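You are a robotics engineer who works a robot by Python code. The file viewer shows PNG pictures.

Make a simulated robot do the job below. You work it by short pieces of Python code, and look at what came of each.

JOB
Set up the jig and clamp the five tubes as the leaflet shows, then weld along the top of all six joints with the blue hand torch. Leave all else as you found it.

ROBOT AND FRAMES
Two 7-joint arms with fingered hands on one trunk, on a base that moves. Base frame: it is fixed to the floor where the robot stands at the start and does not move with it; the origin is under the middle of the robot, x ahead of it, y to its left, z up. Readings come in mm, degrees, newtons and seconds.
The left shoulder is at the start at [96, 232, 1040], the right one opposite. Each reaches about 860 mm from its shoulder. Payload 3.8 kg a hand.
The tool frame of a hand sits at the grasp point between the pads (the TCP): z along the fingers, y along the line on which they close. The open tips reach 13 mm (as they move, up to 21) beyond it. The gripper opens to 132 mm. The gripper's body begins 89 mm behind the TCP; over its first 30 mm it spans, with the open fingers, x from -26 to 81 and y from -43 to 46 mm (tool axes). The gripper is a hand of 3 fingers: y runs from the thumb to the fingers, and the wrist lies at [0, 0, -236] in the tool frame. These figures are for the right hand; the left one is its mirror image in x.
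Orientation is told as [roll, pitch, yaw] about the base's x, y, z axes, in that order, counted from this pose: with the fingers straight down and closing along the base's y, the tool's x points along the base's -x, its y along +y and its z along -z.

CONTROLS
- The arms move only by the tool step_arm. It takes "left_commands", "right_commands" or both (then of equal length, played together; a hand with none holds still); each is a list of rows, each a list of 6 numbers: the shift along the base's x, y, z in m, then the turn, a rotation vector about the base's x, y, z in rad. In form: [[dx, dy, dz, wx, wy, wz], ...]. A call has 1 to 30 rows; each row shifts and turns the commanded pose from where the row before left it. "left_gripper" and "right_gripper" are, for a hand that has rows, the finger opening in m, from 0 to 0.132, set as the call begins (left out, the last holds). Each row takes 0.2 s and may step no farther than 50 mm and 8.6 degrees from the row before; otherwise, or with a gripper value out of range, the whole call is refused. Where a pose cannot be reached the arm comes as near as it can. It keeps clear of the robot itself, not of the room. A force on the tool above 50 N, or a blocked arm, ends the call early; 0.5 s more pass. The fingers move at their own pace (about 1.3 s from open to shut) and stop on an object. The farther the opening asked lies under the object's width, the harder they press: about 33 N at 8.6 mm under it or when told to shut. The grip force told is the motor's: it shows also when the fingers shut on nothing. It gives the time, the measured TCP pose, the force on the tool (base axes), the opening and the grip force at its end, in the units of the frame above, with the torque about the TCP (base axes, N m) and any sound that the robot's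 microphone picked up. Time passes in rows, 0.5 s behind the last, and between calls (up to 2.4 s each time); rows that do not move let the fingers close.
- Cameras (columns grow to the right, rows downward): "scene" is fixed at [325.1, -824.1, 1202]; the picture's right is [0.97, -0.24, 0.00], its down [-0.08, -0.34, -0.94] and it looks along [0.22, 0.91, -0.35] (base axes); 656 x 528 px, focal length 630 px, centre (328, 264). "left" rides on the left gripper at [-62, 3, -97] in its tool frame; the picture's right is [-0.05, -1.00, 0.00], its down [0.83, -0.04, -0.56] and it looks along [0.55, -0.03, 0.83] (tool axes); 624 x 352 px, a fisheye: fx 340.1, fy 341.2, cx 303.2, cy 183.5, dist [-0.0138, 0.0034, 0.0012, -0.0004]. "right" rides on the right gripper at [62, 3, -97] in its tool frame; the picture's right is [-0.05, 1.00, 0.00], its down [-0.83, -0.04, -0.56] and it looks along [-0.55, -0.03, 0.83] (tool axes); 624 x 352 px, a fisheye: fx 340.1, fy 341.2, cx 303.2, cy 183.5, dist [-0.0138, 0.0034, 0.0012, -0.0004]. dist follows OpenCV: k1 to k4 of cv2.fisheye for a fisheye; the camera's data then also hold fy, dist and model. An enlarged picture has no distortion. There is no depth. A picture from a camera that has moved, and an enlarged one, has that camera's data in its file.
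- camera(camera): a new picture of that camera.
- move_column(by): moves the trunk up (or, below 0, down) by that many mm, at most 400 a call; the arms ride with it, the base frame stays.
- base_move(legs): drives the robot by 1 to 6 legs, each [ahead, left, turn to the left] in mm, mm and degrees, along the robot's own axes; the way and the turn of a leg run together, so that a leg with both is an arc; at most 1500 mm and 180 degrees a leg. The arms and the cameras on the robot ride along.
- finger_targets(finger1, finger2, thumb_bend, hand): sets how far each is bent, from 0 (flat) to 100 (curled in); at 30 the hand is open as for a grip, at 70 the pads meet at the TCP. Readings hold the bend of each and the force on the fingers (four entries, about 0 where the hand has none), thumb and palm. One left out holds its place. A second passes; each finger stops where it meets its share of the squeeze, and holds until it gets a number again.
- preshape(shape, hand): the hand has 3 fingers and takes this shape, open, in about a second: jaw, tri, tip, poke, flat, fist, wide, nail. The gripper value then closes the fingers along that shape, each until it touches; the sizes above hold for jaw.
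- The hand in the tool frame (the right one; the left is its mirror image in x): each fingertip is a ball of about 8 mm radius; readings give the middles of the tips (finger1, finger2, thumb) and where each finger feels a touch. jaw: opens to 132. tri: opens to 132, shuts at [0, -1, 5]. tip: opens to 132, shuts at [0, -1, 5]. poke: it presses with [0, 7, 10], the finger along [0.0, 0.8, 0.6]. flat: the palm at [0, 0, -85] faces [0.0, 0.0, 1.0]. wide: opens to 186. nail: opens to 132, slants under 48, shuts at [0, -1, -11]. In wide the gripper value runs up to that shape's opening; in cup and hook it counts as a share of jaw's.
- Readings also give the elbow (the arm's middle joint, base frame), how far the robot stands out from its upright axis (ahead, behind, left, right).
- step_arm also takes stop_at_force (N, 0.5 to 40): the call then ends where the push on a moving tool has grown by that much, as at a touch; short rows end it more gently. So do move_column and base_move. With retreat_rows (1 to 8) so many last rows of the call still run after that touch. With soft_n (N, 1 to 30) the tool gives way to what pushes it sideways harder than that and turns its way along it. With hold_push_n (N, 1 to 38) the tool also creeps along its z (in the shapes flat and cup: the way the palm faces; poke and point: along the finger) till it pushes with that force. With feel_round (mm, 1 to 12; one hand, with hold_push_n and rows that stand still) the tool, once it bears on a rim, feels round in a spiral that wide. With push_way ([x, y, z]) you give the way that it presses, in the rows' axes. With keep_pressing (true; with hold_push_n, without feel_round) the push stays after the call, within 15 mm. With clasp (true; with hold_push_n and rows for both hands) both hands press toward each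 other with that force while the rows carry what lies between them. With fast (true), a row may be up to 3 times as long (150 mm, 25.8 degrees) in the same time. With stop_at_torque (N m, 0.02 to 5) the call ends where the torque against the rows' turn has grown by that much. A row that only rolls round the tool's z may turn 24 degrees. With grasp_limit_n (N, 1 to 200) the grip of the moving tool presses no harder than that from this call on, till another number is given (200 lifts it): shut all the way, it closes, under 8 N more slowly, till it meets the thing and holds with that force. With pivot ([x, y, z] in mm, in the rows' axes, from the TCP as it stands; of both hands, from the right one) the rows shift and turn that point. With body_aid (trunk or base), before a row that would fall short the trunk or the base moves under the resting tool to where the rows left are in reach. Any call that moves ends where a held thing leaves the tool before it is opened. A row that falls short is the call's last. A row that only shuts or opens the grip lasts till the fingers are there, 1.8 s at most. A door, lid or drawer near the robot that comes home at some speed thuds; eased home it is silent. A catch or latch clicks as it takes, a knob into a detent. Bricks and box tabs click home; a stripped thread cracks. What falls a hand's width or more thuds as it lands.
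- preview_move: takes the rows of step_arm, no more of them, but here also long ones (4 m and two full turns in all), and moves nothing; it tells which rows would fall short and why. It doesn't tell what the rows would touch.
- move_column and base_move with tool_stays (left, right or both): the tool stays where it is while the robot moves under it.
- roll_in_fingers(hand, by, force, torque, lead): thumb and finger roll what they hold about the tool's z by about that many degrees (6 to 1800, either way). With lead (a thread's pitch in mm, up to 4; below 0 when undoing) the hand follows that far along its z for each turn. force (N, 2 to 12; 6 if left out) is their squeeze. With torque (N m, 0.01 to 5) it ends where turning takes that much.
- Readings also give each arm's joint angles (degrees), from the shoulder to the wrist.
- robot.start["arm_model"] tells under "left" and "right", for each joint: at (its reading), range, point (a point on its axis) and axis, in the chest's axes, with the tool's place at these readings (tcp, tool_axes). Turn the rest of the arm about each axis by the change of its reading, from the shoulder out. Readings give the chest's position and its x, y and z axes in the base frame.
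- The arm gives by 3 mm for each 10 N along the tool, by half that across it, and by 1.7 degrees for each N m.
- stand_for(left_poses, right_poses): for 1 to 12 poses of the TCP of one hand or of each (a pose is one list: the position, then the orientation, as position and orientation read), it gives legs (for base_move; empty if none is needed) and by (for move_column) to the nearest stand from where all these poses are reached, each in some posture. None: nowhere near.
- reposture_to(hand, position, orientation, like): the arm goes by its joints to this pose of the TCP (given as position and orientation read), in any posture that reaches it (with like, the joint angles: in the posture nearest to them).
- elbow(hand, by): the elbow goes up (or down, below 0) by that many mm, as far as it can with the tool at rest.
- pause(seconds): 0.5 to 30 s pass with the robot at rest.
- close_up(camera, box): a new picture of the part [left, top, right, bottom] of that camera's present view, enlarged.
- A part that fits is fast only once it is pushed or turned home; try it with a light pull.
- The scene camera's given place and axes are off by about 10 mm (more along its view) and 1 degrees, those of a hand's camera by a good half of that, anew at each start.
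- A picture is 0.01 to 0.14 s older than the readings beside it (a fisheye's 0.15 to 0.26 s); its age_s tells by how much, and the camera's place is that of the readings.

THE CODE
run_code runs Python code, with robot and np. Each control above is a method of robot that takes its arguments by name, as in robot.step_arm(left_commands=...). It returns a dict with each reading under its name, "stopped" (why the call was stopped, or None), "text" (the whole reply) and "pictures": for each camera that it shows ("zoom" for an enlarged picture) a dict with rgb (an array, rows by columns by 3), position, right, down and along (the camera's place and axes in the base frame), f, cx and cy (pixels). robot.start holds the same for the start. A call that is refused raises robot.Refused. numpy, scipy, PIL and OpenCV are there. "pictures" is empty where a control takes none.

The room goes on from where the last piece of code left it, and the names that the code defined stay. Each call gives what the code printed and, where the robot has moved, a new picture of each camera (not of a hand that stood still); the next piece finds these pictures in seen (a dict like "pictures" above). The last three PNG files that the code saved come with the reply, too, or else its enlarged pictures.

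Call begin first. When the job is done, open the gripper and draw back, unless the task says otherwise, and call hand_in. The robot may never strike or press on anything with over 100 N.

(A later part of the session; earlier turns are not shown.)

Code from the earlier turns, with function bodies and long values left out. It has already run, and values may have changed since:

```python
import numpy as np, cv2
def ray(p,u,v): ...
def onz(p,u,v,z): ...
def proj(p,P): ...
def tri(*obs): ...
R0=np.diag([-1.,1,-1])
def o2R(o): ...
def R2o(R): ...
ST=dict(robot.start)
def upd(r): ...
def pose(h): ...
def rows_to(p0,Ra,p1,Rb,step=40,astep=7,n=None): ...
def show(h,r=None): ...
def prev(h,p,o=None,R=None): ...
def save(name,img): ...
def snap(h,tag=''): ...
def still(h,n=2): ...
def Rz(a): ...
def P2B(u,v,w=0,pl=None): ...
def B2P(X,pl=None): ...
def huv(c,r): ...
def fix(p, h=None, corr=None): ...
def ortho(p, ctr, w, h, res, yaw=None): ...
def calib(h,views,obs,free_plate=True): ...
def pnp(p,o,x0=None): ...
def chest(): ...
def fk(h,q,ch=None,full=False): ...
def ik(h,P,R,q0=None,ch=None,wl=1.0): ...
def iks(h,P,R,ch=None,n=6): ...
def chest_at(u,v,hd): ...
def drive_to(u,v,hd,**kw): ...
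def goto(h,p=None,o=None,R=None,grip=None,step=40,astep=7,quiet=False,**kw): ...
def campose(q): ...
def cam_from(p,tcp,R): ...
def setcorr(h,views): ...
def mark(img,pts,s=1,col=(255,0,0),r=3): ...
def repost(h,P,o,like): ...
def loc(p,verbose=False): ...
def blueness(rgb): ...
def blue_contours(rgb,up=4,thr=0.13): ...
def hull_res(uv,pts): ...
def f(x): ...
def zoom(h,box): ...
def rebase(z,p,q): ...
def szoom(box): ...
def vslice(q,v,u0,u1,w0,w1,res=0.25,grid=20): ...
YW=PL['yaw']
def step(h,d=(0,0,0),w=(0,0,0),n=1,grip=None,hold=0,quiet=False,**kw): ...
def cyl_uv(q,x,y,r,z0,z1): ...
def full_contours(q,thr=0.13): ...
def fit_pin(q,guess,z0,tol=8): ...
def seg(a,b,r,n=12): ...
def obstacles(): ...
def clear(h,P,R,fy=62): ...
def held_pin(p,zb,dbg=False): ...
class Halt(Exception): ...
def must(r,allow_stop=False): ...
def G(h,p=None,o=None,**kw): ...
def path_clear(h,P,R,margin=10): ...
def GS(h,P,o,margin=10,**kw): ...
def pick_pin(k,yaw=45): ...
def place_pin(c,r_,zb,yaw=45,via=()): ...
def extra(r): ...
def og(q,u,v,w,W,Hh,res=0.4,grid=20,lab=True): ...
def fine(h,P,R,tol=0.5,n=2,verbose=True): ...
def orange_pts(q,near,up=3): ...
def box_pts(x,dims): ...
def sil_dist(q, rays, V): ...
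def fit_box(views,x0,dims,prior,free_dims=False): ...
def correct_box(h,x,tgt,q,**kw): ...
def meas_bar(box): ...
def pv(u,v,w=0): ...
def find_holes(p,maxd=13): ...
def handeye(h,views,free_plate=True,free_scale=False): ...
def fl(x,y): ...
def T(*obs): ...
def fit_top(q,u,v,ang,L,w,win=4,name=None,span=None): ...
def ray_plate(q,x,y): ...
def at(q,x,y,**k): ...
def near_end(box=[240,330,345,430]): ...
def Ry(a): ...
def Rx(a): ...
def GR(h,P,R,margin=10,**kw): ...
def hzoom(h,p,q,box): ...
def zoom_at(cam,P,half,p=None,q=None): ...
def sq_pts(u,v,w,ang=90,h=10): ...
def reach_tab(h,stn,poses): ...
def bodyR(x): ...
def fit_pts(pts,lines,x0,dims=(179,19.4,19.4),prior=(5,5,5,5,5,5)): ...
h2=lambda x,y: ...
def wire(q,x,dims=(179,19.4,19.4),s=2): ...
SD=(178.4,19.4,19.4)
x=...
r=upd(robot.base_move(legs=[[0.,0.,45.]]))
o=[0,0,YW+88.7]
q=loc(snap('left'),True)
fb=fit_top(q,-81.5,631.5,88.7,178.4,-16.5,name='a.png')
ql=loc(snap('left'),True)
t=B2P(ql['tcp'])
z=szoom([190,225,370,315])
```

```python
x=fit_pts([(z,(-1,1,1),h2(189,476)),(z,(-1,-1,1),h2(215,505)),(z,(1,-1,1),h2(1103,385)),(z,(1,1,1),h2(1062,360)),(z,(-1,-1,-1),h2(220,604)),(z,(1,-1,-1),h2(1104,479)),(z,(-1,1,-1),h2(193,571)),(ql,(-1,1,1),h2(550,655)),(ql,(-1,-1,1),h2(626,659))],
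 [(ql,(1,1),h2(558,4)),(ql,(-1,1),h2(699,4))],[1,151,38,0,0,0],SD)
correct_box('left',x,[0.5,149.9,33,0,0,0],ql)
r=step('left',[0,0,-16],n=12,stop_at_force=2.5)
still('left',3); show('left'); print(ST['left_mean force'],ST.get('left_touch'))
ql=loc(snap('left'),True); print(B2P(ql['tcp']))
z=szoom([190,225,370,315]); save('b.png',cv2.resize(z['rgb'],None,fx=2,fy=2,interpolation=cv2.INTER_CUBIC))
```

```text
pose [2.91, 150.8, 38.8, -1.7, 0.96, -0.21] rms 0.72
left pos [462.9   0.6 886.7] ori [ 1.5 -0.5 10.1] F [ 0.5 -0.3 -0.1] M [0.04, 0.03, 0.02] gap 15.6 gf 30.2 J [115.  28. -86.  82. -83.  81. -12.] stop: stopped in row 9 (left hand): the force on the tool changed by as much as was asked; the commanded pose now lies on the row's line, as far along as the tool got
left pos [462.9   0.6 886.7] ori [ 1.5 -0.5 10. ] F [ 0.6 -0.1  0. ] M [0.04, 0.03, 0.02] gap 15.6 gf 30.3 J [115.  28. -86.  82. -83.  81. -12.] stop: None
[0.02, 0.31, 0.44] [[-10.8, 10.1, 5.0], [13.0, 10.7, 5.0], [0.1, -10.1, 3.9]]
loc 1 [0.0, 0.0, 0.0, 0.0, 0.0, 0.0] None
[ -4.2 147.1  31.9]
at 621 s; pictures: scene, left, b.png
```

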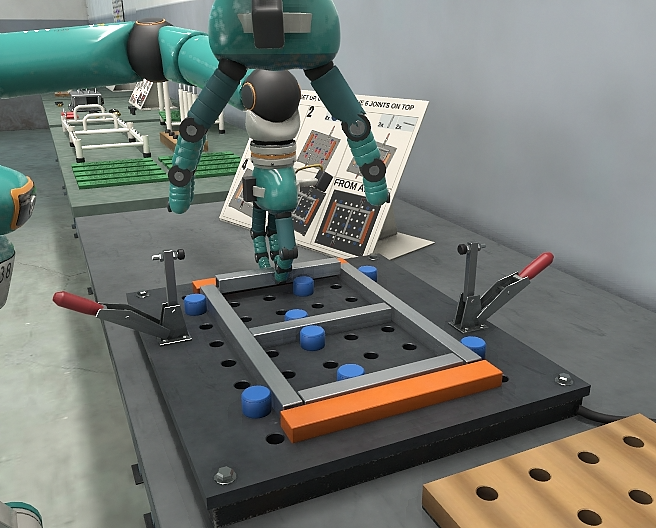

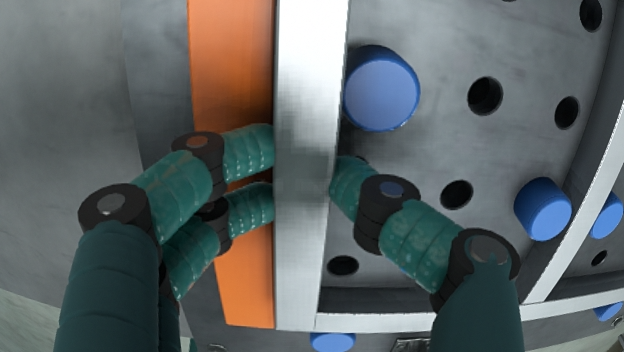

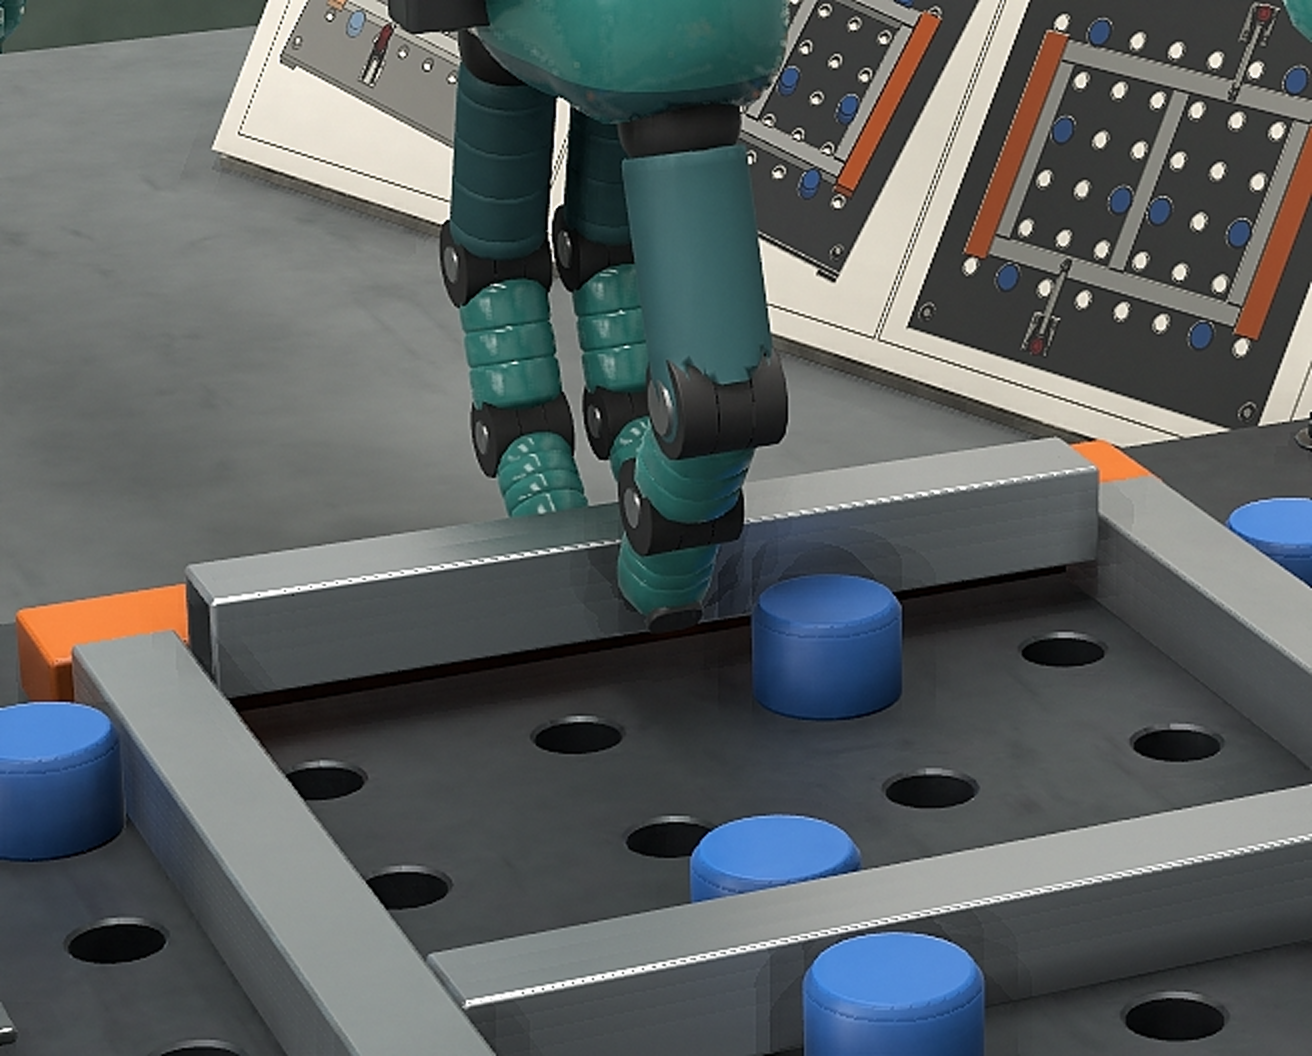

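```python
step('left',[0,0,0.7],n=1,hold=1,quiet=True)
step('left',n=1,hold=3,grip=28)
step('left',[0,0,50],n=4,quiet=True)
GS('right',P2B(-130,-330,230),[0,0,YW+70])
GS('left',P2B(0,100,190),[0,0,YW+90],grip=132); still('left',6)
p=snap('left'); q=loc(p,True)
zz=hzoom('left',p,q,[150,0,480,330])
save('a.png',og(q,0,0,20,400,300,0.3,20))
```

```text
left pos [461.6   1.5 886.5] ori [ 1.5 -0.5 10. ] F [-0.2  1.   0.3] M [-0.02, -0.01, 0.0] gap 27.9 gf 0.2 J [115.  28. -86.  82. -83.  82. -12.] stop: None
loc 17 [-0.01, 0.2, -0.1, -0.03, 0.05, 0.11] 0.08
at 630 s; pictures: scene, right, left, a.png
```

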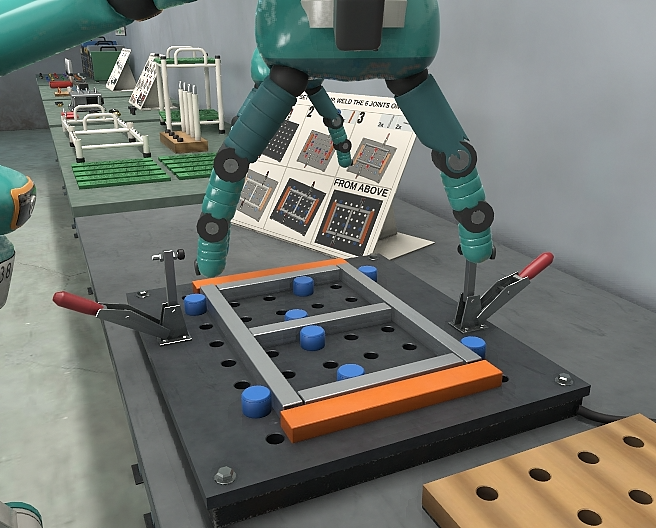

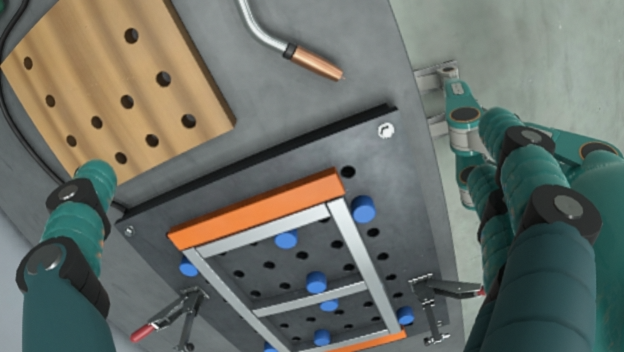

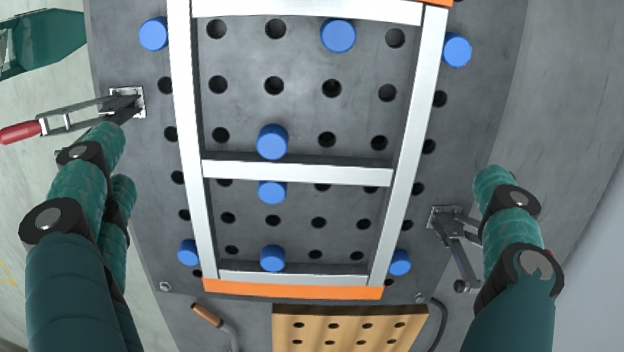

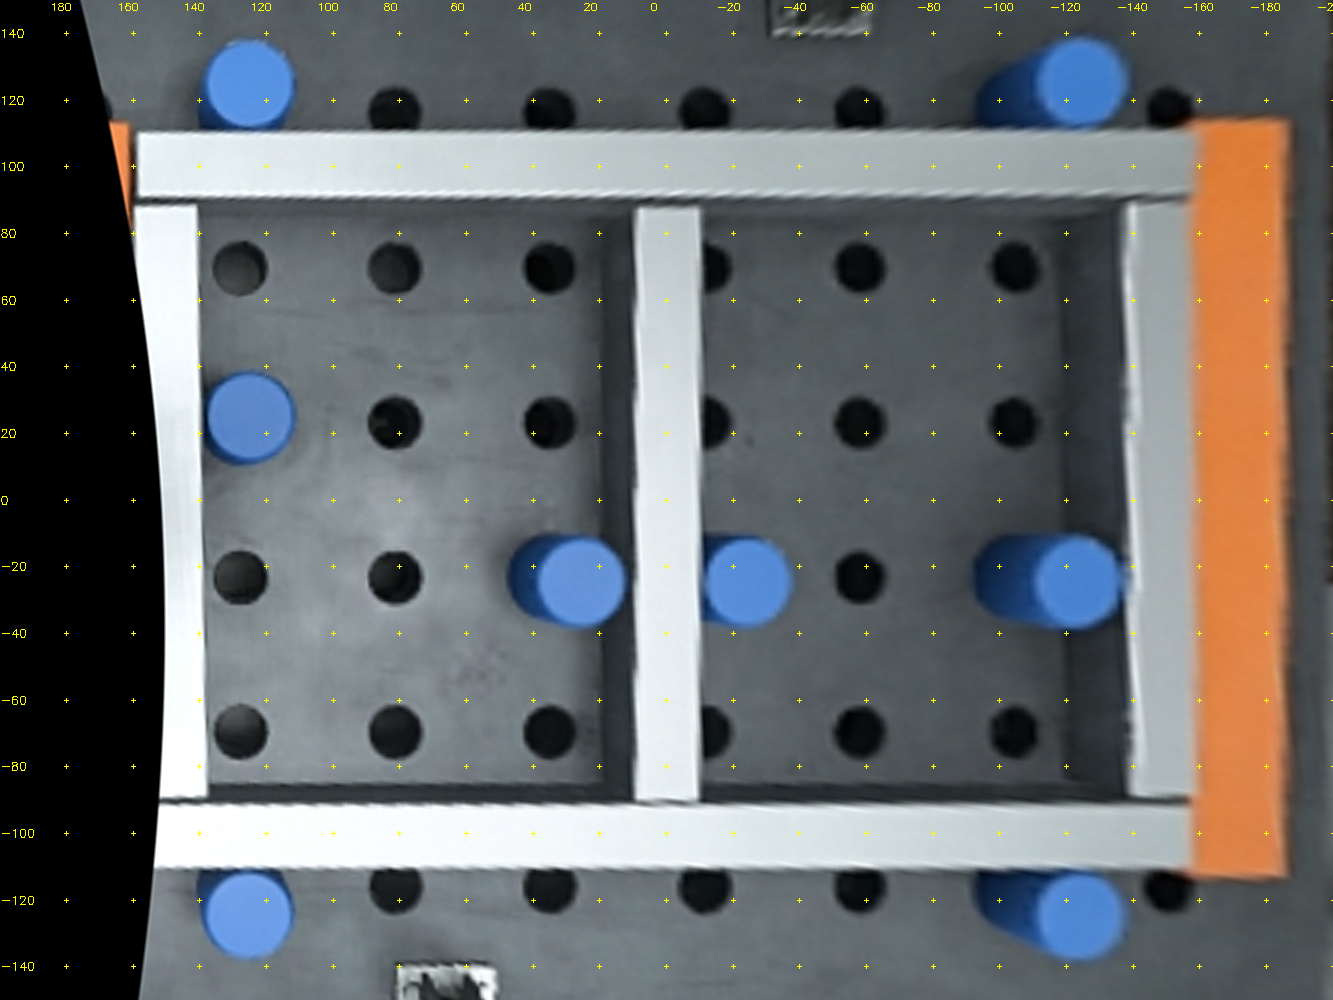

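```python
GS('left',P2B(-130,480,230),[0,0,YW+90])
o=[0,0,YW+90]
GS('right',P2B(-30,0,160),o,grip=0,grasp_limit_n=20); GS('right',P2B(-45,110,60),o); still('right',6)
must(goto('right',P2B(-45,110,19),o,step=8,stop_at_force=3))
r=step('right',pv(0,16,0),n=16,stop_at_force=4); print(B2P(pose('right')[0]),ST.get('right_touch'))
step('right',pv(0,-6,0),n=1,quiet=True); step('right',[0,0,50],n=3,quiet=True)
GS('right',P2B(0,60,130),o,grip=100); still('right',5)
q=loc(snap('right'),True); print(fit_top(q,0,150,0,178.4,20,win=3)); save('a.png',og(q,0,130,20,120,260,0.25,20))
```

```text
right pos [431.1 -43.7 876.2] ori [ -0.2  -0.4 100.4] F [ 0.8  0.4 -0.4] M [0.0, 0.0, -0.03] gap 0.3 gf 20.0 J [ 94.  52. -68. 110. -94.  90.  78.] stop: None
right pos [428.7 -32.3 874.6] ori [ -0.3  -0.4 100.5] F [ 0.7 -2.2  0. ] M [0.01, -0.02, 0.03] gap 0.3 gf 20.7 J [ 95.  50. -69. 109. -94.  90.  79.] stop: stopped in row 16 (right hand): the force on the tool changed by as much as was asked; the commanded pose now lies on the row's line, as far along as the tool got
[-43.6 120.6  19.8] [[11.7, 9.7, 4.0], [-12.5, 10.0, 5.0], [0.1, -9.9, 4.1]]
loc 9 [0.68, 0.13, -0.63, -0.08, -0.0, -0.02] 0.07
few 0
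None
at 647 s; pictures: scene, right, left, a.png
```

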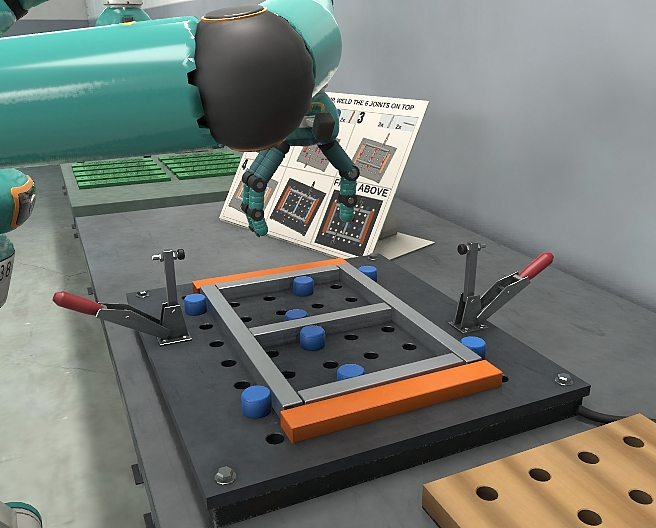

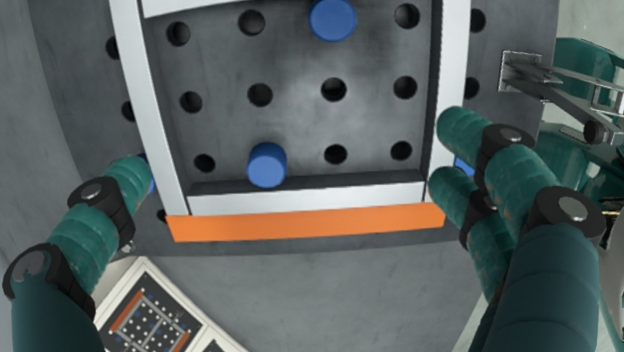

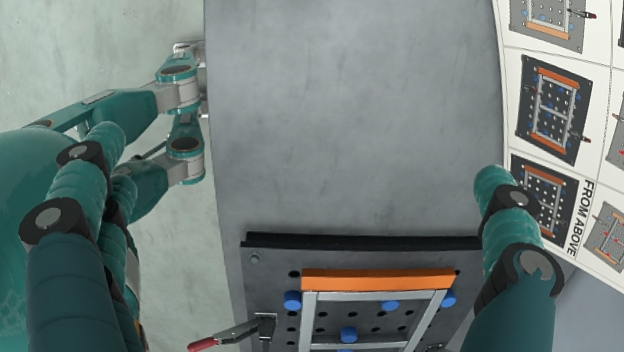

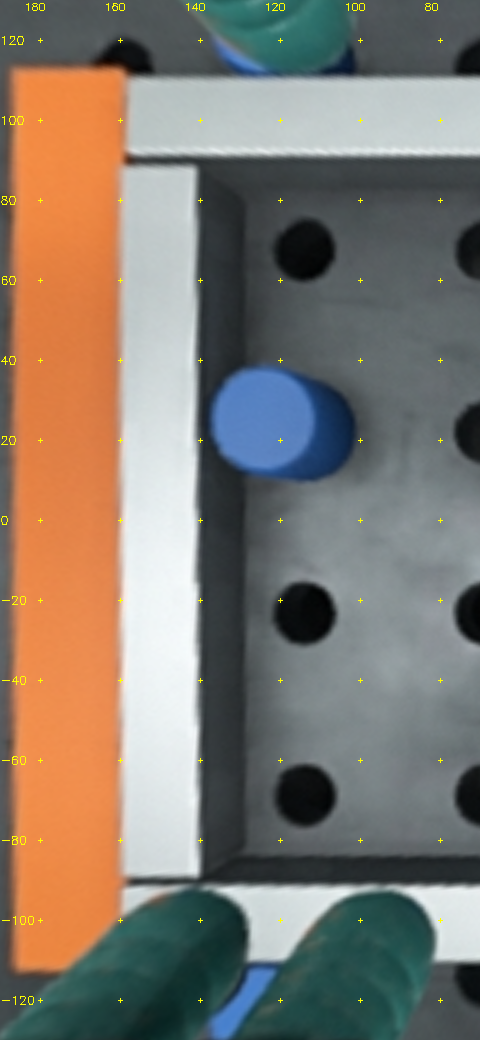

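```python
tp=np.array(ST['right_fingertips']); mid=(tp[0]+tp[2])/2; print(tp)
RP=Rz(YW+180)@R0@Rz(5.9)
GR('right',P2B(-20,-20,140),RP); 
tgt=P2B(-126,-22,14)-RP@mid
print(clear('right',tgt,RP,70),clear('right',tgt+[0,0,50],RP,70))
G('right',P2B(-100,-40,140),R=RP); G('right',tgt+[0,0,45]+pv(0,-10,0),R=RP,step=20); still('right'); show('right')
z=szoom([130,180,330,400]); save('b.png',z['rgb'])
```

```text
[[ 11.6  58.9   5.3]
 [-12.1  57.6   5.2]
 [  0.  -58.8   4.5]]
-1.0292112907099522 2.3881109226978765
right pos [ 367.6 -196.3  919. ] ori [   0.    -0.1 -175.9] F [ 0.8 -0.3 -0.3] M [0.0, 0.0, 0.03] gap 97.6 gf 0.0 J [ 85.  83. -56. 135. -84.  90. -11.] stop: None
at 653 s; pictures: scene, right, b.png
```

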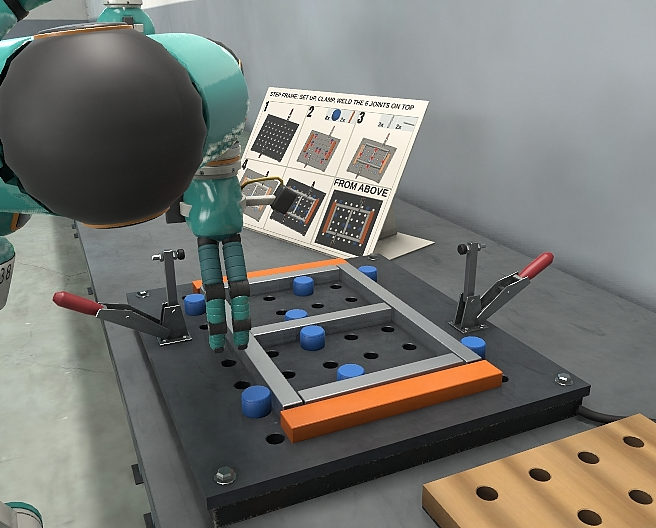

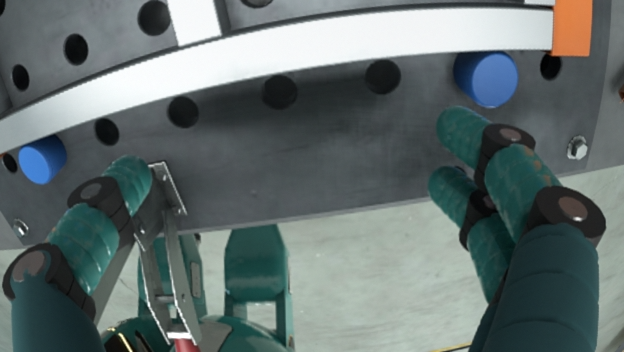

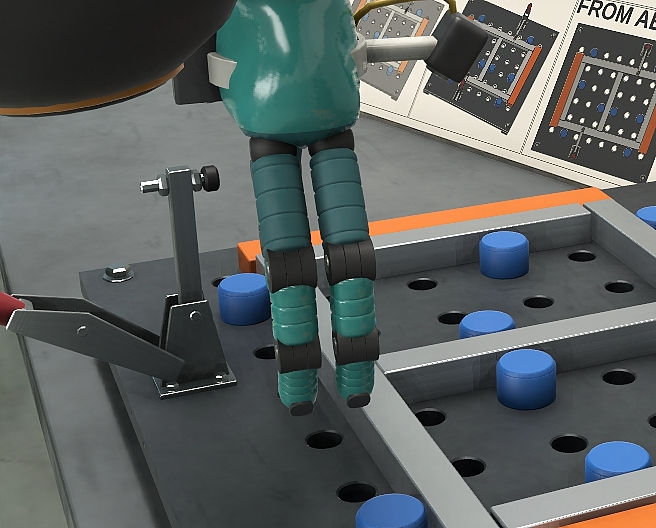

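```python
must(step('right',[0,0,-45.5],n=10,stop_at_force=3))
r=step('right',pv(16,0,0),n=20,stop_at_force=12); print(B2P(pose('right')[0]),ST.get('right_touch'))
still('right',3); print(ST['right_mean force'])
step('right',pv(-6,0,0),n=2,quiet=True); step('right',[0,0,60],n=3,quiet=True)
GR('right',P2B(-40,-60,160),RP,margin=0)
GS('right',P2B(0,-100,190),[0,0,YW+90],grip=132); still('right',5)
p=snap('right'); q=loc(p,True); save('a.png',og(q,0,0,20,400,300,0.3,20))
print(fit_top(q,101,0,90,319,20)); print(fit_top(q,-98,0,90,319,20))
```

```text
right pos [ 369.  -197.   872.4] ori [   0.    -0.1 -175.9] F [-0.7 -0.1 -0.5] M [0.03, -0.01, -0.05] gap 97.6 gf 0.0 J [ 80.  81. -59. 135. -92.  86. -11.] stop: None
right pos [ 380.2 -196.2  873.7] ori [  -0.1   -0.4 -175.2] F [-10.4  -0.4  -0.2] M [-0.01, 0.0, 0.31] gap 99.4 gf 0.0 J [ 80.  80. -59. 132. -91.  87. -14.] stop: None
[-120.   -32.3   18.9] [[18.8, 58.3, 2.0], None, [7.5, -60.4, -0.2]]
[-10.45, -1.02, 0.39]
loc 20 [1.65, 0.33, -0.75, 0.1, 0.01, -0.03] 0.09
{'u': 100.88, 'v': 0.0, 'ang': 89.88, 'ends': [None, None], 'width': 19.5, 'n': 60, 'span': (-153.5, 150.5)}
{'u': -97.83, 'v': 0.0, 'ang': 90.03, 'ends': [None, None], 'width': 19.25, 'n': 58, 'span': (-141.5, 146.5)}
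at 668 s; pictures: scene, right, a.png
```

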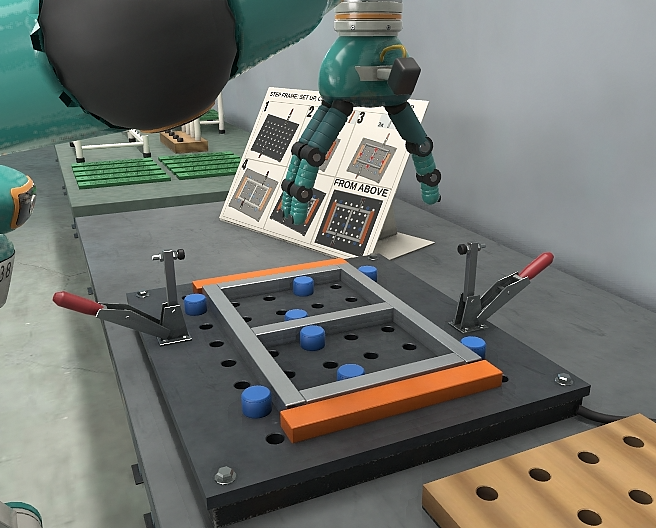

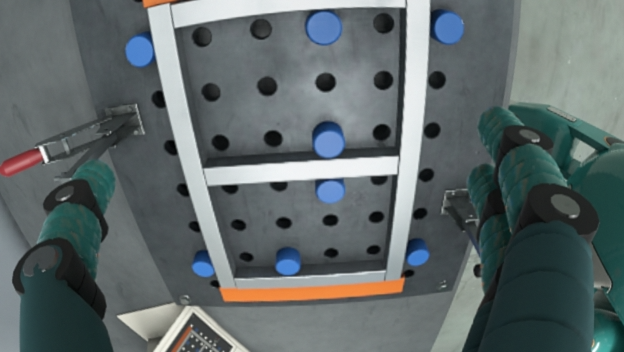

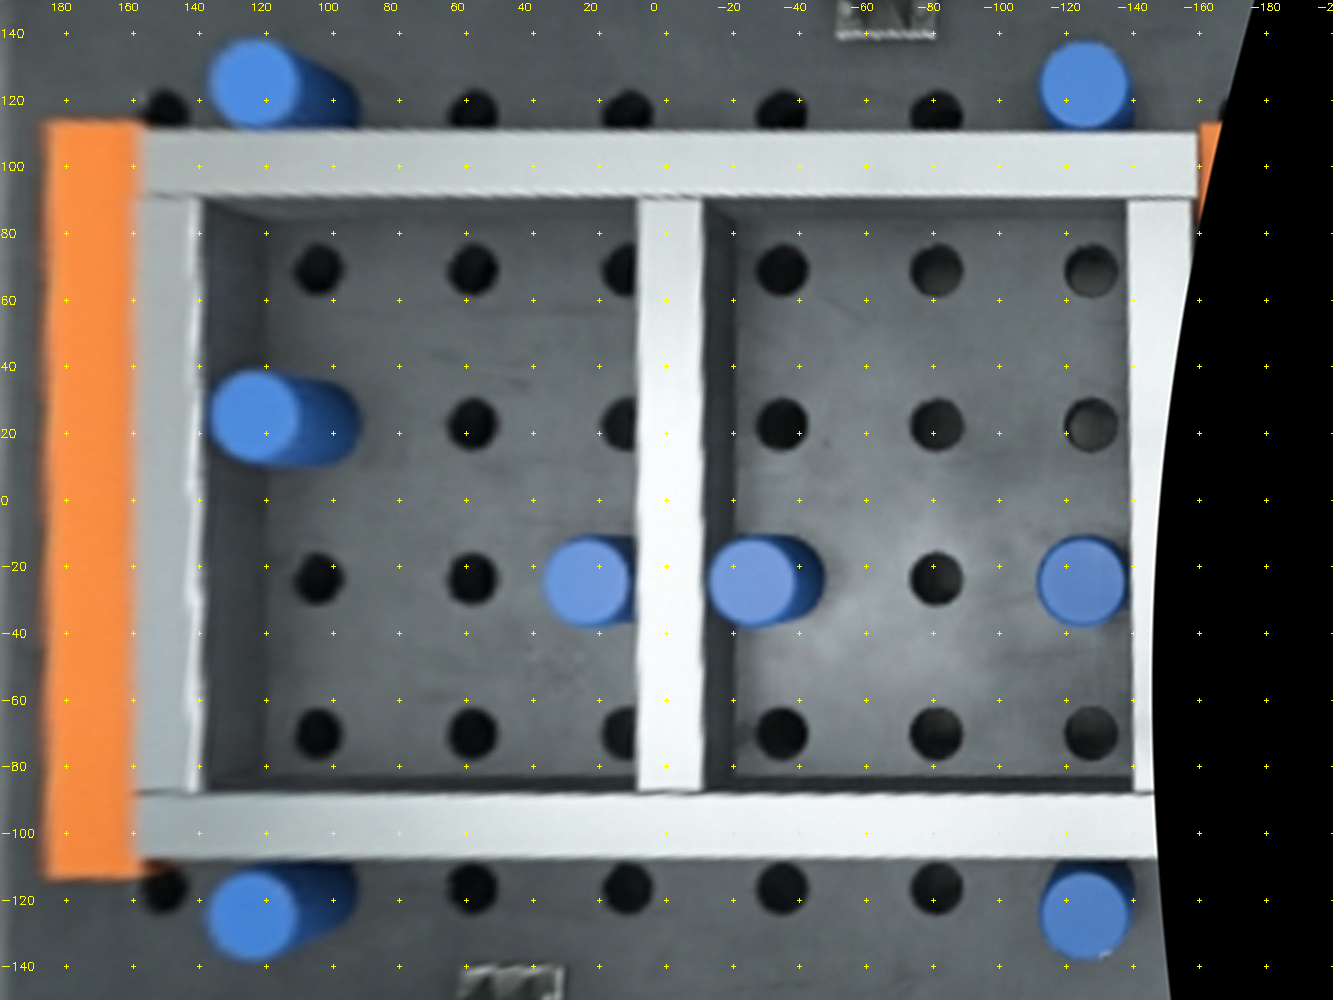

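```python
o=[0,0,YW+90]
GS('right',P2B(45,-110,70),o,grip=0,grasp_limit_n=20); still('right',8)
must(goto('right',P2B(45,-110,19),o,step=8,stop_at_force=3))
r=step('right',pv(0,-15,0),n=15,stop_at_force=4); print(B2P(pose('right')[0]))
step('right',pv(0,6,0),n=1,quiet=True); step('right',[0,0,50],n=3,quiet=True)
RP=Rz(YW)@R0@Rz(5.9)
GR('right',P2B(40,10,90),RP,grip=100); still('right',6)
tgt=P2B(126,32,14)-RP@mid
GR('right',tgt+[0,0,45],RP,margin=0,step=20); still('right')
must(goto('right',tgt,R=RP,step=5,stop_at_force=3)); print(B2P(pose('right')[0]))
def near_u():
    z=szoom([255,340,335,420]); im=ortho(z,P2B(-98,-110,19.5),40,40,0.1).astype(np.float32).mean(2).mean(1)
    g=np.gradient(cv2.GaussianBlur(im[:,None],(0,0),3)[:,0]); us=-98+(199.5-np.arange(400))*0.1
    I=np.where((us>-93)&(us<-83))[0]; return float(us[I[np.argmax(g[I])]])
u0=near_u(); print(u0)
for i in range(16):
    step('right',pv(-1 if i<4 else -0.6,0,0),n=1,hold=2,quiet=True); u1=near_u(); print(i,round(u1-u0,2),ST['right_mean force'])
    if u1-u0<-1.2: break
step('right',pv(6,0,0),n=2,quiet=True); step('right',[0,0,60],n=3,quiet=True)
```

```text
right pos [ 556.7 -243.   873.7] ori [ -0.1   0.  100. ] F [ 0.6 -1.   0. ] M [-0.02, 0.04, 0.04] gap 0.0 gf 20.3 J [ 85.  72. -63.  92. -91.  87.  39.] stop: None
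right pos [ 558.9 -256.1  873.8] ori [ -0.1  -0.1 100.1] F [-0.9  3.9 -0.9] M [0.03, -0.03, 0.0] gap 0.0 gf 19.8 J [ 84.  73. -62.  91. -91.  87.  37.] stop: None
[  45.5 -122.5   19. ]
right pos [618.2 -87.7 873.5] ori [-0.4 -0.2  4.3] F [-0.1  0.2  0.3] M [0.01, -0.02, 0.01] gap 97.2 gf 0.2 J [ 98.  44. -68.  64. -94.  90. 136.] stop: None
[133.3  33.   18.7]
-87.75
0 0.0 [0.23, -0.15, 0.05]
1 0.0 [0.13, -0.36, -0.22]
2 0.0 [-0.42, 0.2, 0.02]
3 0.0 [-0.2, 0.26, 0.74]
4 0.0 [-0.2, 0.13, 0.09]
5 0.0 [-0.1, -0.04, -0.46]
6 0.0 [-0.28, -0.35, 0.23]
7 0.0 [0.25, 0.02, 0.0]
8 0.0 [0.28, -0.34, 0.42]
9 0.0 [0.7, -0.05, -0.02]
10 -0.1 [2.16, 0.31, 0.77]
11 -0.5 [2.8, -0.02, -0.31]
12 -1.2 [2.66, 0.26, -0.19]
at 699 s; pictures: scene, right, 707_zoom.png, 709_zoom.png, 711_zoom.png
```

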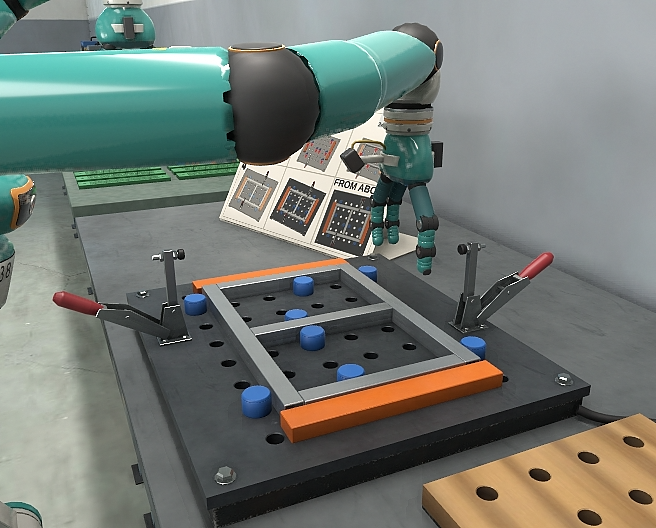

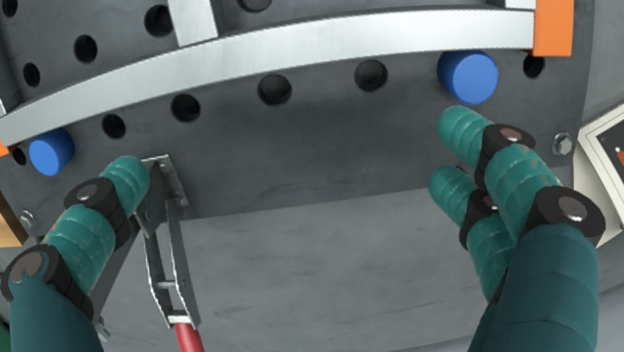

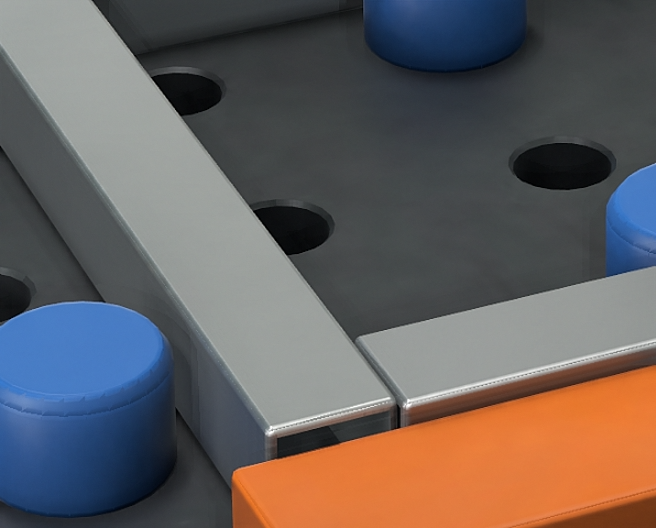

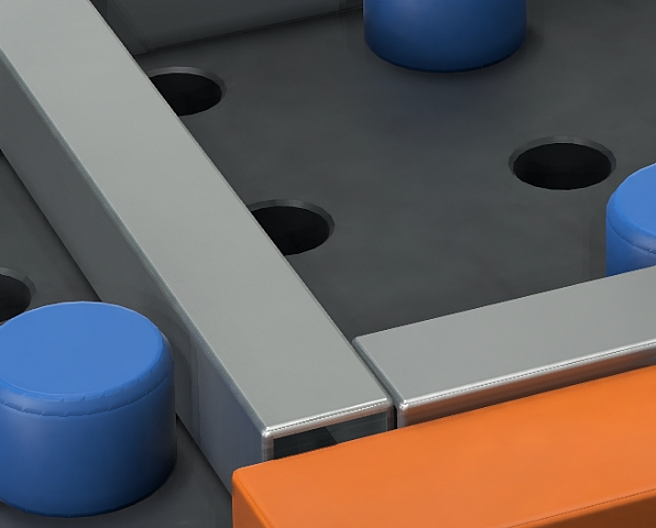

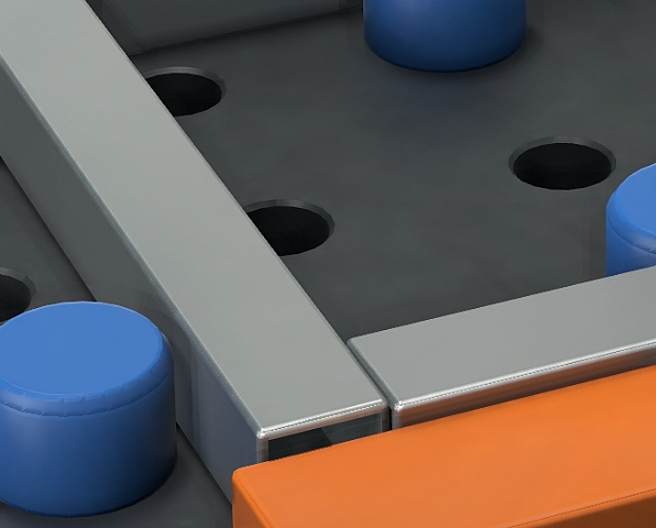

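```python
GR('right',P2B(60,20,170),RP,margin=0)
GS('right',P2B(0,-120,190),[0,0,YW+90],grip=132); still('right',5)
p=snap('right'); q=loc(p,True); save('a.png',og(q,0,0,20,400,300,0.3,20))
print(fit_top(q,100,0,90,319,20)); print(fit_top(q,-99,0,90,319,20)); print(fit_top(q,0,0,0,178,20))
z2=szoom([430,225,570,345]); save('b.png',vslice(z2,-60,110,320,-10,130))
```

```text
loc 20 [-0.18, 0.1, -0.89, 0.11, -0.01, -0.02] 0.08
{'u': 99.82, 'v': -0.0, 'ang': 89.69, 'ends': [None, None], 'width': 19.5, 'n': 59, 'span': (-153.5, 150.5)}
{'u': -98.87, 'v': 0.0, 'ang': 89.89, 'ends': [None, None], 'width': 19.25, 'n': 60, 'span': (-153.5, 146.5)}
{'u': 0.0, 'v': -1.02, 'ang': -0.11, 'ends': [88.625, -87.625], 'width': 19.5, 'n': 35, 'span': (-83.0, 81.0)}
at 704 s; pictures: scene, right, a.png, b.png
```

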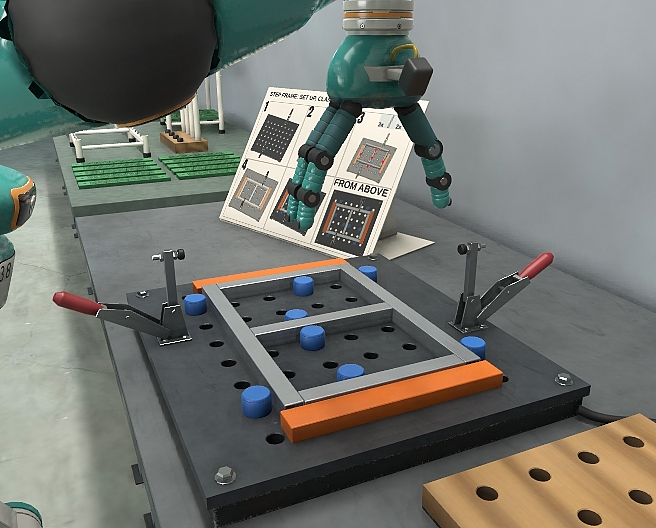

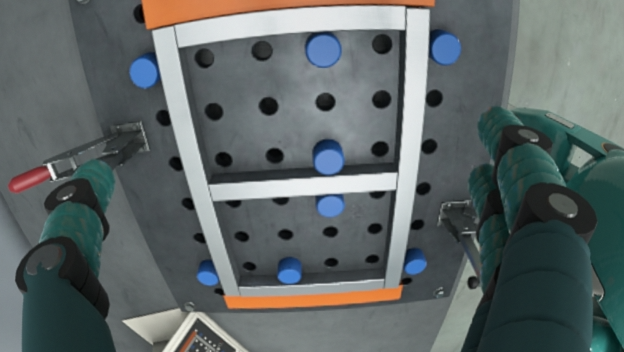

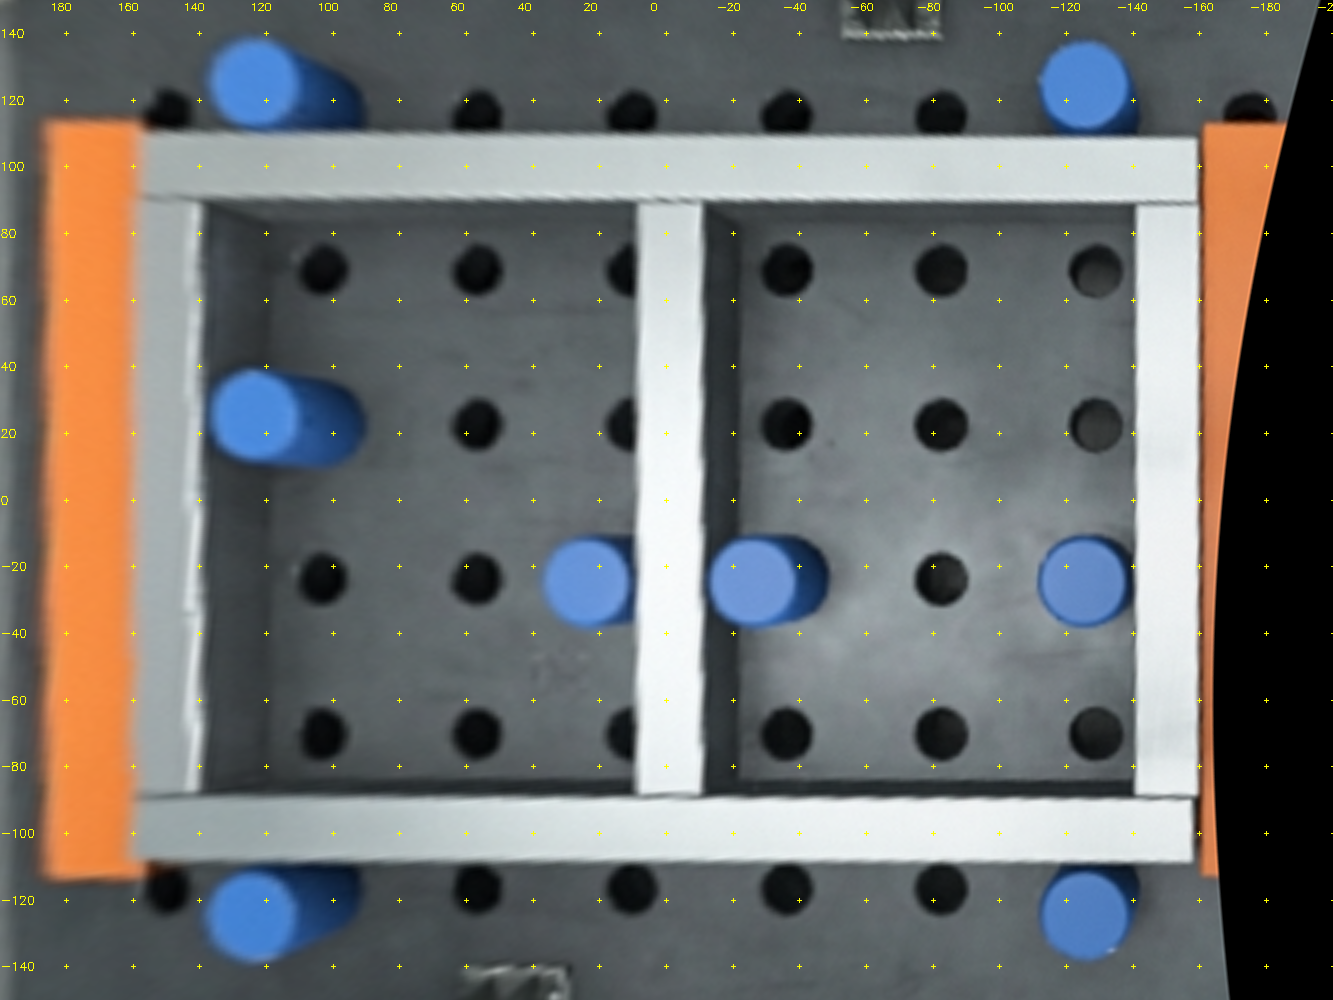

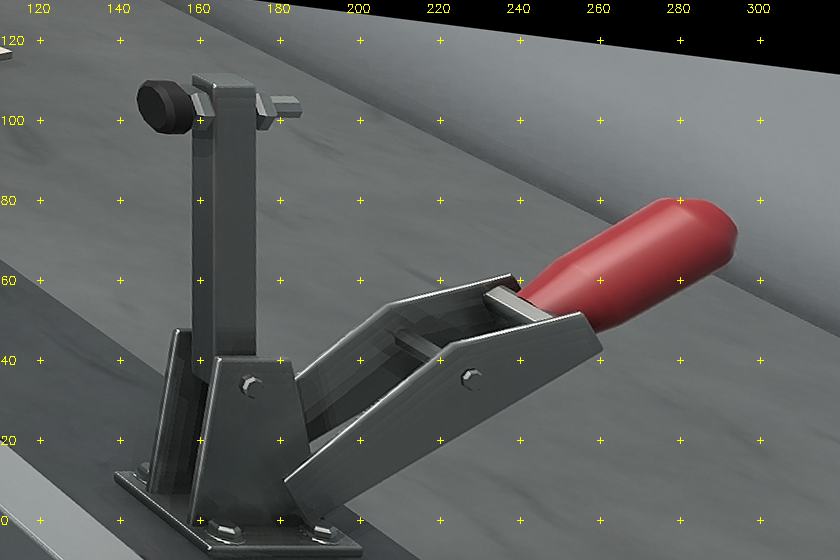

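```python
PIV={1:(178.5,-60,11),-1:(-178.5,60,11)}
def hpt(s_,th,r=104): 
    u,v,w=PIV[s_]; return P2B(u+s_*r*np.cos(np.radians(th)),v,w+r*np.sin(np.radians(th)))
def frame(x,z):
    x=np.array(x,float); z=np.array(z,float); z/=np.linalg.norm(z); x-=z*(x@z); x/=np.linalg.norm(x)
    return Rz(YW)@np.stack([x,np.cross(z,x),z],1)
def far_pose(th):
    c,s=np.cos(np.radians(th)),np.sin(np.radians(th)); R=frame([c,0,s],[s,0,-c]); return hpt(1,th)-R@[0,0,3],R
def near_side(th):
    c,s=np.cos(np.radians(th)),np.sin(np.radians(th)); R=frame([-c,0,s],[0,1,0]); return hpt(-1,th)-R@[0,0,3],R
def near_joy(th):
    c,s=np.cos(np.radians(th)),np.sin(np.radians(th)); R=frame([0,1,0],[c,0,-s]); return hpt(-1,th)-R@[0,0,3],R
def track(h,poses,ch=None,q0=None):
    for P,R in poses:
        q0,e,m=ik(h,P,R,q0,ch); print('   ',np.round(q0).astype(int).tolist(),round(e,1),round(m),'elbow',B2P(fk(h,q0,ch,True)[2][3]))
show('right')
print('far'); track('right',[far_pose(t) for t in (28,50,70,92)],q0=[100,60,-70,70,-80,70,-40])
print('near side'); track('right',[near_side(t) for t in (28,50,70,92)])
for stn in [(-620,200,0),(-650,300,0)]:
    print('near side',stn); track('right',[near_side(t) for t in (28,50,70,92)],chest_at(*stn))
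    print('near joy',stn); track('right',[near_joy(t) for t in (28,50,70,92)],chest_at(*stn),q0=[100,60,-70,70,-80,70,-90]); print(Rz(YW).T@near_joy(90)[1][:,1])
```

```text
right pos [ 513.1 -264.2 1045.5] ori [ 0.3  0.  99.8] F [ 0.3  0.2 -0.4] M [0.01, 0.02, 0.03] gap 132.0 gf 0.0 J [101.  82. -58.  98. -77. 105.  42.] stop: None
far
    [105, 51, -82, 54, -95, 59, -60] 0.0 52 elbow [-122.4 -161.1  296. ]
    [101, 67, -85, 89, -130, 47, -23] 0.0 34 elbow [-169.7 -238.2  307.5]
    [64, 63, -41, 105, -164, 55, -25] 8.3 0 elbow [-221.9 -271.6  174.5]
    [41, -10, 26, 111, -162, 36, -121] 0.0 2 elbow [-315.9   27.4  -29.3]
near side
    [11, 93, -42, 133, 6, 46, 62] 0.0 11 elbow [-404.7 -363.3  253.5]
    [1, 90, -21, 134, -1, 46, 100] 0.0 10 elbow [-424.5 -364.3  242.7]
    [19, 96, -36, 132, 10, 47, 115] 0.0 12 elbow [-386.  -360.8  272.8]
    [69, 98, -87, 128, 21, 51, 129] 0.0 16 elbow [-332.4 -346.4  306.4]
near side (-620, 200, 0)
    [41, 84, -55, 115, 5, 51, 79] 0.0 29 elbow [-464.7 -345.4  214.9]
    [59, 88, -71, 114, 13, 52, 98] 0.0 30 elbow [-437.6 -339.9  254. ]
    [75, 87, -85, 110, 19, 55, 117] 0.0 34 elbow [-411.2 -328.5  276.9]
    [90, 83, -101, 102, 25, 59, 138] 0.0 34 elbow [-376.7 -308.1  294. ]
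near joy (-620, 200, 0)
    [162, -23, -134, 144, -118, 77, 27] 59.0 0 elbow [-423.8  246.5  395.9]
    [170, 32, -144, 144, -120, 39, -34] 46.6 0 elbow [-379.4   -2.1  566.2]
    [134, 71, -101, 138, -95, 70, -84] 0.1 6 elbow [-330.2 -220.4  431.9]
    [122, 65, -90, 111, -71, 82, -111] 0.0 33 elbow [-298.5 -205.5  392.6]
[ 1. -0.  0.]
near side (-650, 300, 0)
    [42, 88, -56, 98, 6, 71, 80] 0.0 44 elbow [-500.2 -250.   237.5]
    [55, 91, -68, 97, 11, 72, 103] 0.0 43 elbow [-480.8 -245.1  262.8]
    [72, 89, -84, 93, 16, 74, 123] 0.0 41 elbow [-453.2 -234.1  279.6]
    [87, 84, -100, 84, 21, 78, 144] 0.0 28 elbow [-415.  -213.6  289.7]
near joy (-650, 300, 0)
    [-8, 18, 3, 144, -164, 42, -172] 87.8 0 elbow [-734.7  -43.1  -15.7]
    [48, 54, -6, 144, -128, 115, -122] 42.4 0 elbow [-423.8 -166.9  106.3]
    [84, 85, -48, 135, -98, 88, -108] 0.0 9 elbow [-416.  -212.6  307.5]
    [118, 77, -90, 106, -72, 84, -127] 0.0 31 elbow [-368.8 -158.5  381.4]
[ 1. -0.  0.]
at 704 s; pictures: none, as the robot has not moved
```

```python
def far_pose(th,phi=50,r=104,dz=3):
    c,s=np.cos(np.radians(th)),np.sin(np.radians(th)); f=np.radians(phi)
    R=frame([c,0,s],np.cos(f)*np.array([s,0,-c])+np.sin(f)*np.array([0,1,0])); return hpt(1,th,r)-R@[0,0,dz],R
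for stn in [None,(-490,60,0),(-490,100,15)]:
  for phi in (35,55):
    print('far',stn,phi); track('right',[far_pose(t,phi) for t in (28,50,70,92)],stn and chest_at(*stn),q0=[100,60,-70,70,-80,70,-40])
```

```text
far None 35
    [97, 44, -65, 17, -54, 69, -114] 0.1 15 elbow [-113.8 -136.2  253.4]
    [77, 65, -50, 69, -66, 39, -105] 0.0 67 elbow [-196.4 -263.2  222.6]
    [55, 65, -28, 86, -79, 25, -111] 0.0 58 elbow [-253.8 -290.9  161.4]
    [37, 35, 8, 93, -88, 36, -143] 0.0 29 elbow [-305.9 -206.4   17.5]
far None 55
    [93, 43, -65, 11, -34, 76, -127] 33.8 9 elbow [-118.2 -140.8  230.2]
    [80, 50, -33, 33, -52, 69, -138] 0.0 31 elbow [-152.8 -198.7  196.2]
    [59, 44, 0, 60, -72, 65, -143] 0.0 29 elbow [-207.5 -215.8  108.7]
    [51, 28, 25, 71, -83, 73, -161] 0.0 11 elbow [-236.9 -163.    37.1]
far (-490, 60, 0) 35
    [96, 41, -63, 41, -68, 56, -90] 0.0 39 elbow [-112.6 -265.7  244. ]
    [90, 59, -70, 77, -85, 26, -74] 0.0 67 elbow [-155.  -357.5  250.7]
    [62, 52, -34, 94, -126, 28, -67] 0.0 38 elbow [-207.4 -374.2  132.8]
    [42, 29, -8, 101, -124, 24, -112] 0.0 40 elbow [-281.3 -304.9    7.5]
far (-490, 60, 0) 55
    [97, 32, -74, 11, -28, 69, -122] 12.3 9 elbow [-104.3 -215.7  228.8]
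    [80, 48, -47, 55, -50, 47, -124] 0.0 48 elbow [-149.8 -328.3  189. ]
    [62, 44, -21, 74, -71, 42, -130] 0.0 42 elbow [-197.5 -342.6  109.7]
    [49, 24, 6, 84, -87, 53, -153] 0.0 19 elbow [-246.1 -273.7   17.4]
far (-490, 100, 15) 35
    [79, 73, -56, 67, -65, 50, -84] 0.0 65 elbow [-101.7 -300.4  252.1]
    [71, 87, -60, 93, -78, 20, -75] 0.0 51 elbow [-150.8 -355.6  278.9]
    [84, 95, -88, 107, -49, -16, -113] 0.0 37 elbow [-170.4 -367.8  318.1]
    [62, 93, -74, 113, -68, -41, -117] 0.0 31 elbow [-183.1 -380.9  279.7]
far (-490, 100, 15) 55
    [71, 62, -35, 45, -53, 67, -110] 0.0 43 elbow [ -92.4 -270.2  196.4]
    [50, 66, -16, 72, -58, 50, -117] 0.0 55 elbow [-149.3 -328.8  161.3]
    [35, 54, 6, 87, -72, 47, -128] 0.0 44 elbow [-197.9 -325.8   88.7]
    [33, 28, 30, 95, -86, 61, -150] 0.0 22 elbow [-237.3 -234.3   -5.2]
at 704 s; pictures: none, as the robot has not moved
```

```python
GS('left',P2B(-230,480,250),[0,0,YW+90])
GS('right',P2B(-20,-200,220),[0,0,YW+150],grip=50)
drive_to(-490,100,15); print(B2P(pose('left')[0]),B2P(pose('right')[0]))
P,R=far_pose(28,35,103)
G('right',P2B(150,-220,200),[0,0,YW+180]); show('right')
pre=P-R@[0,0,70]
G('right',pre+[0,0,30],R=R); G('right',pre,R=R); still('right'); show('right'); print(B2P(ST['right_elbow']))
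p=snap('right'); q=loc(p,True)
save('a.png',mark(p['rgb'],proj(q,[hpt(1,28,r) for r in (0,80,91,103,115,128)]),2))
```

```text
[[-1.6819249552257012, -100.87945800836657, 0.0], [0.0, 0.0, 15.155850614051458]] None [-6.2, -133.4, 25.1] [13.0, -121.6, 1124.8]
[-313.9  433.7  250.6] [  66.4 -163.8  219.7]
right pos [ 681.7 -334.  1056.4] ori [   0.     0.1 -170.3] F [ 0.3 -0.3 -0.1] M [0.0, -0.04, 0.01] gap 49.2 gf 0.2 J [ 98.  82. -54.  67. -88. 109. -65.] stop: None
right pos [ 750.6 -200.6  966.2] ori [ -35.3   28.1 -170.1] F [-0.2  0.2 -0.2] M [0.0, -0.04, -0.02] gap 49.2 gf 0.1 J [ 69.  79. -39.  74. -70.  59. -80.] stop: None
[-128.3 -334.2  255.1]
loc 2 [-0.4, -0.19, -0.73, -0.13, -0.04, 0.07] 0.05
at 715 s; pictures: scene, right, left, a.png
```

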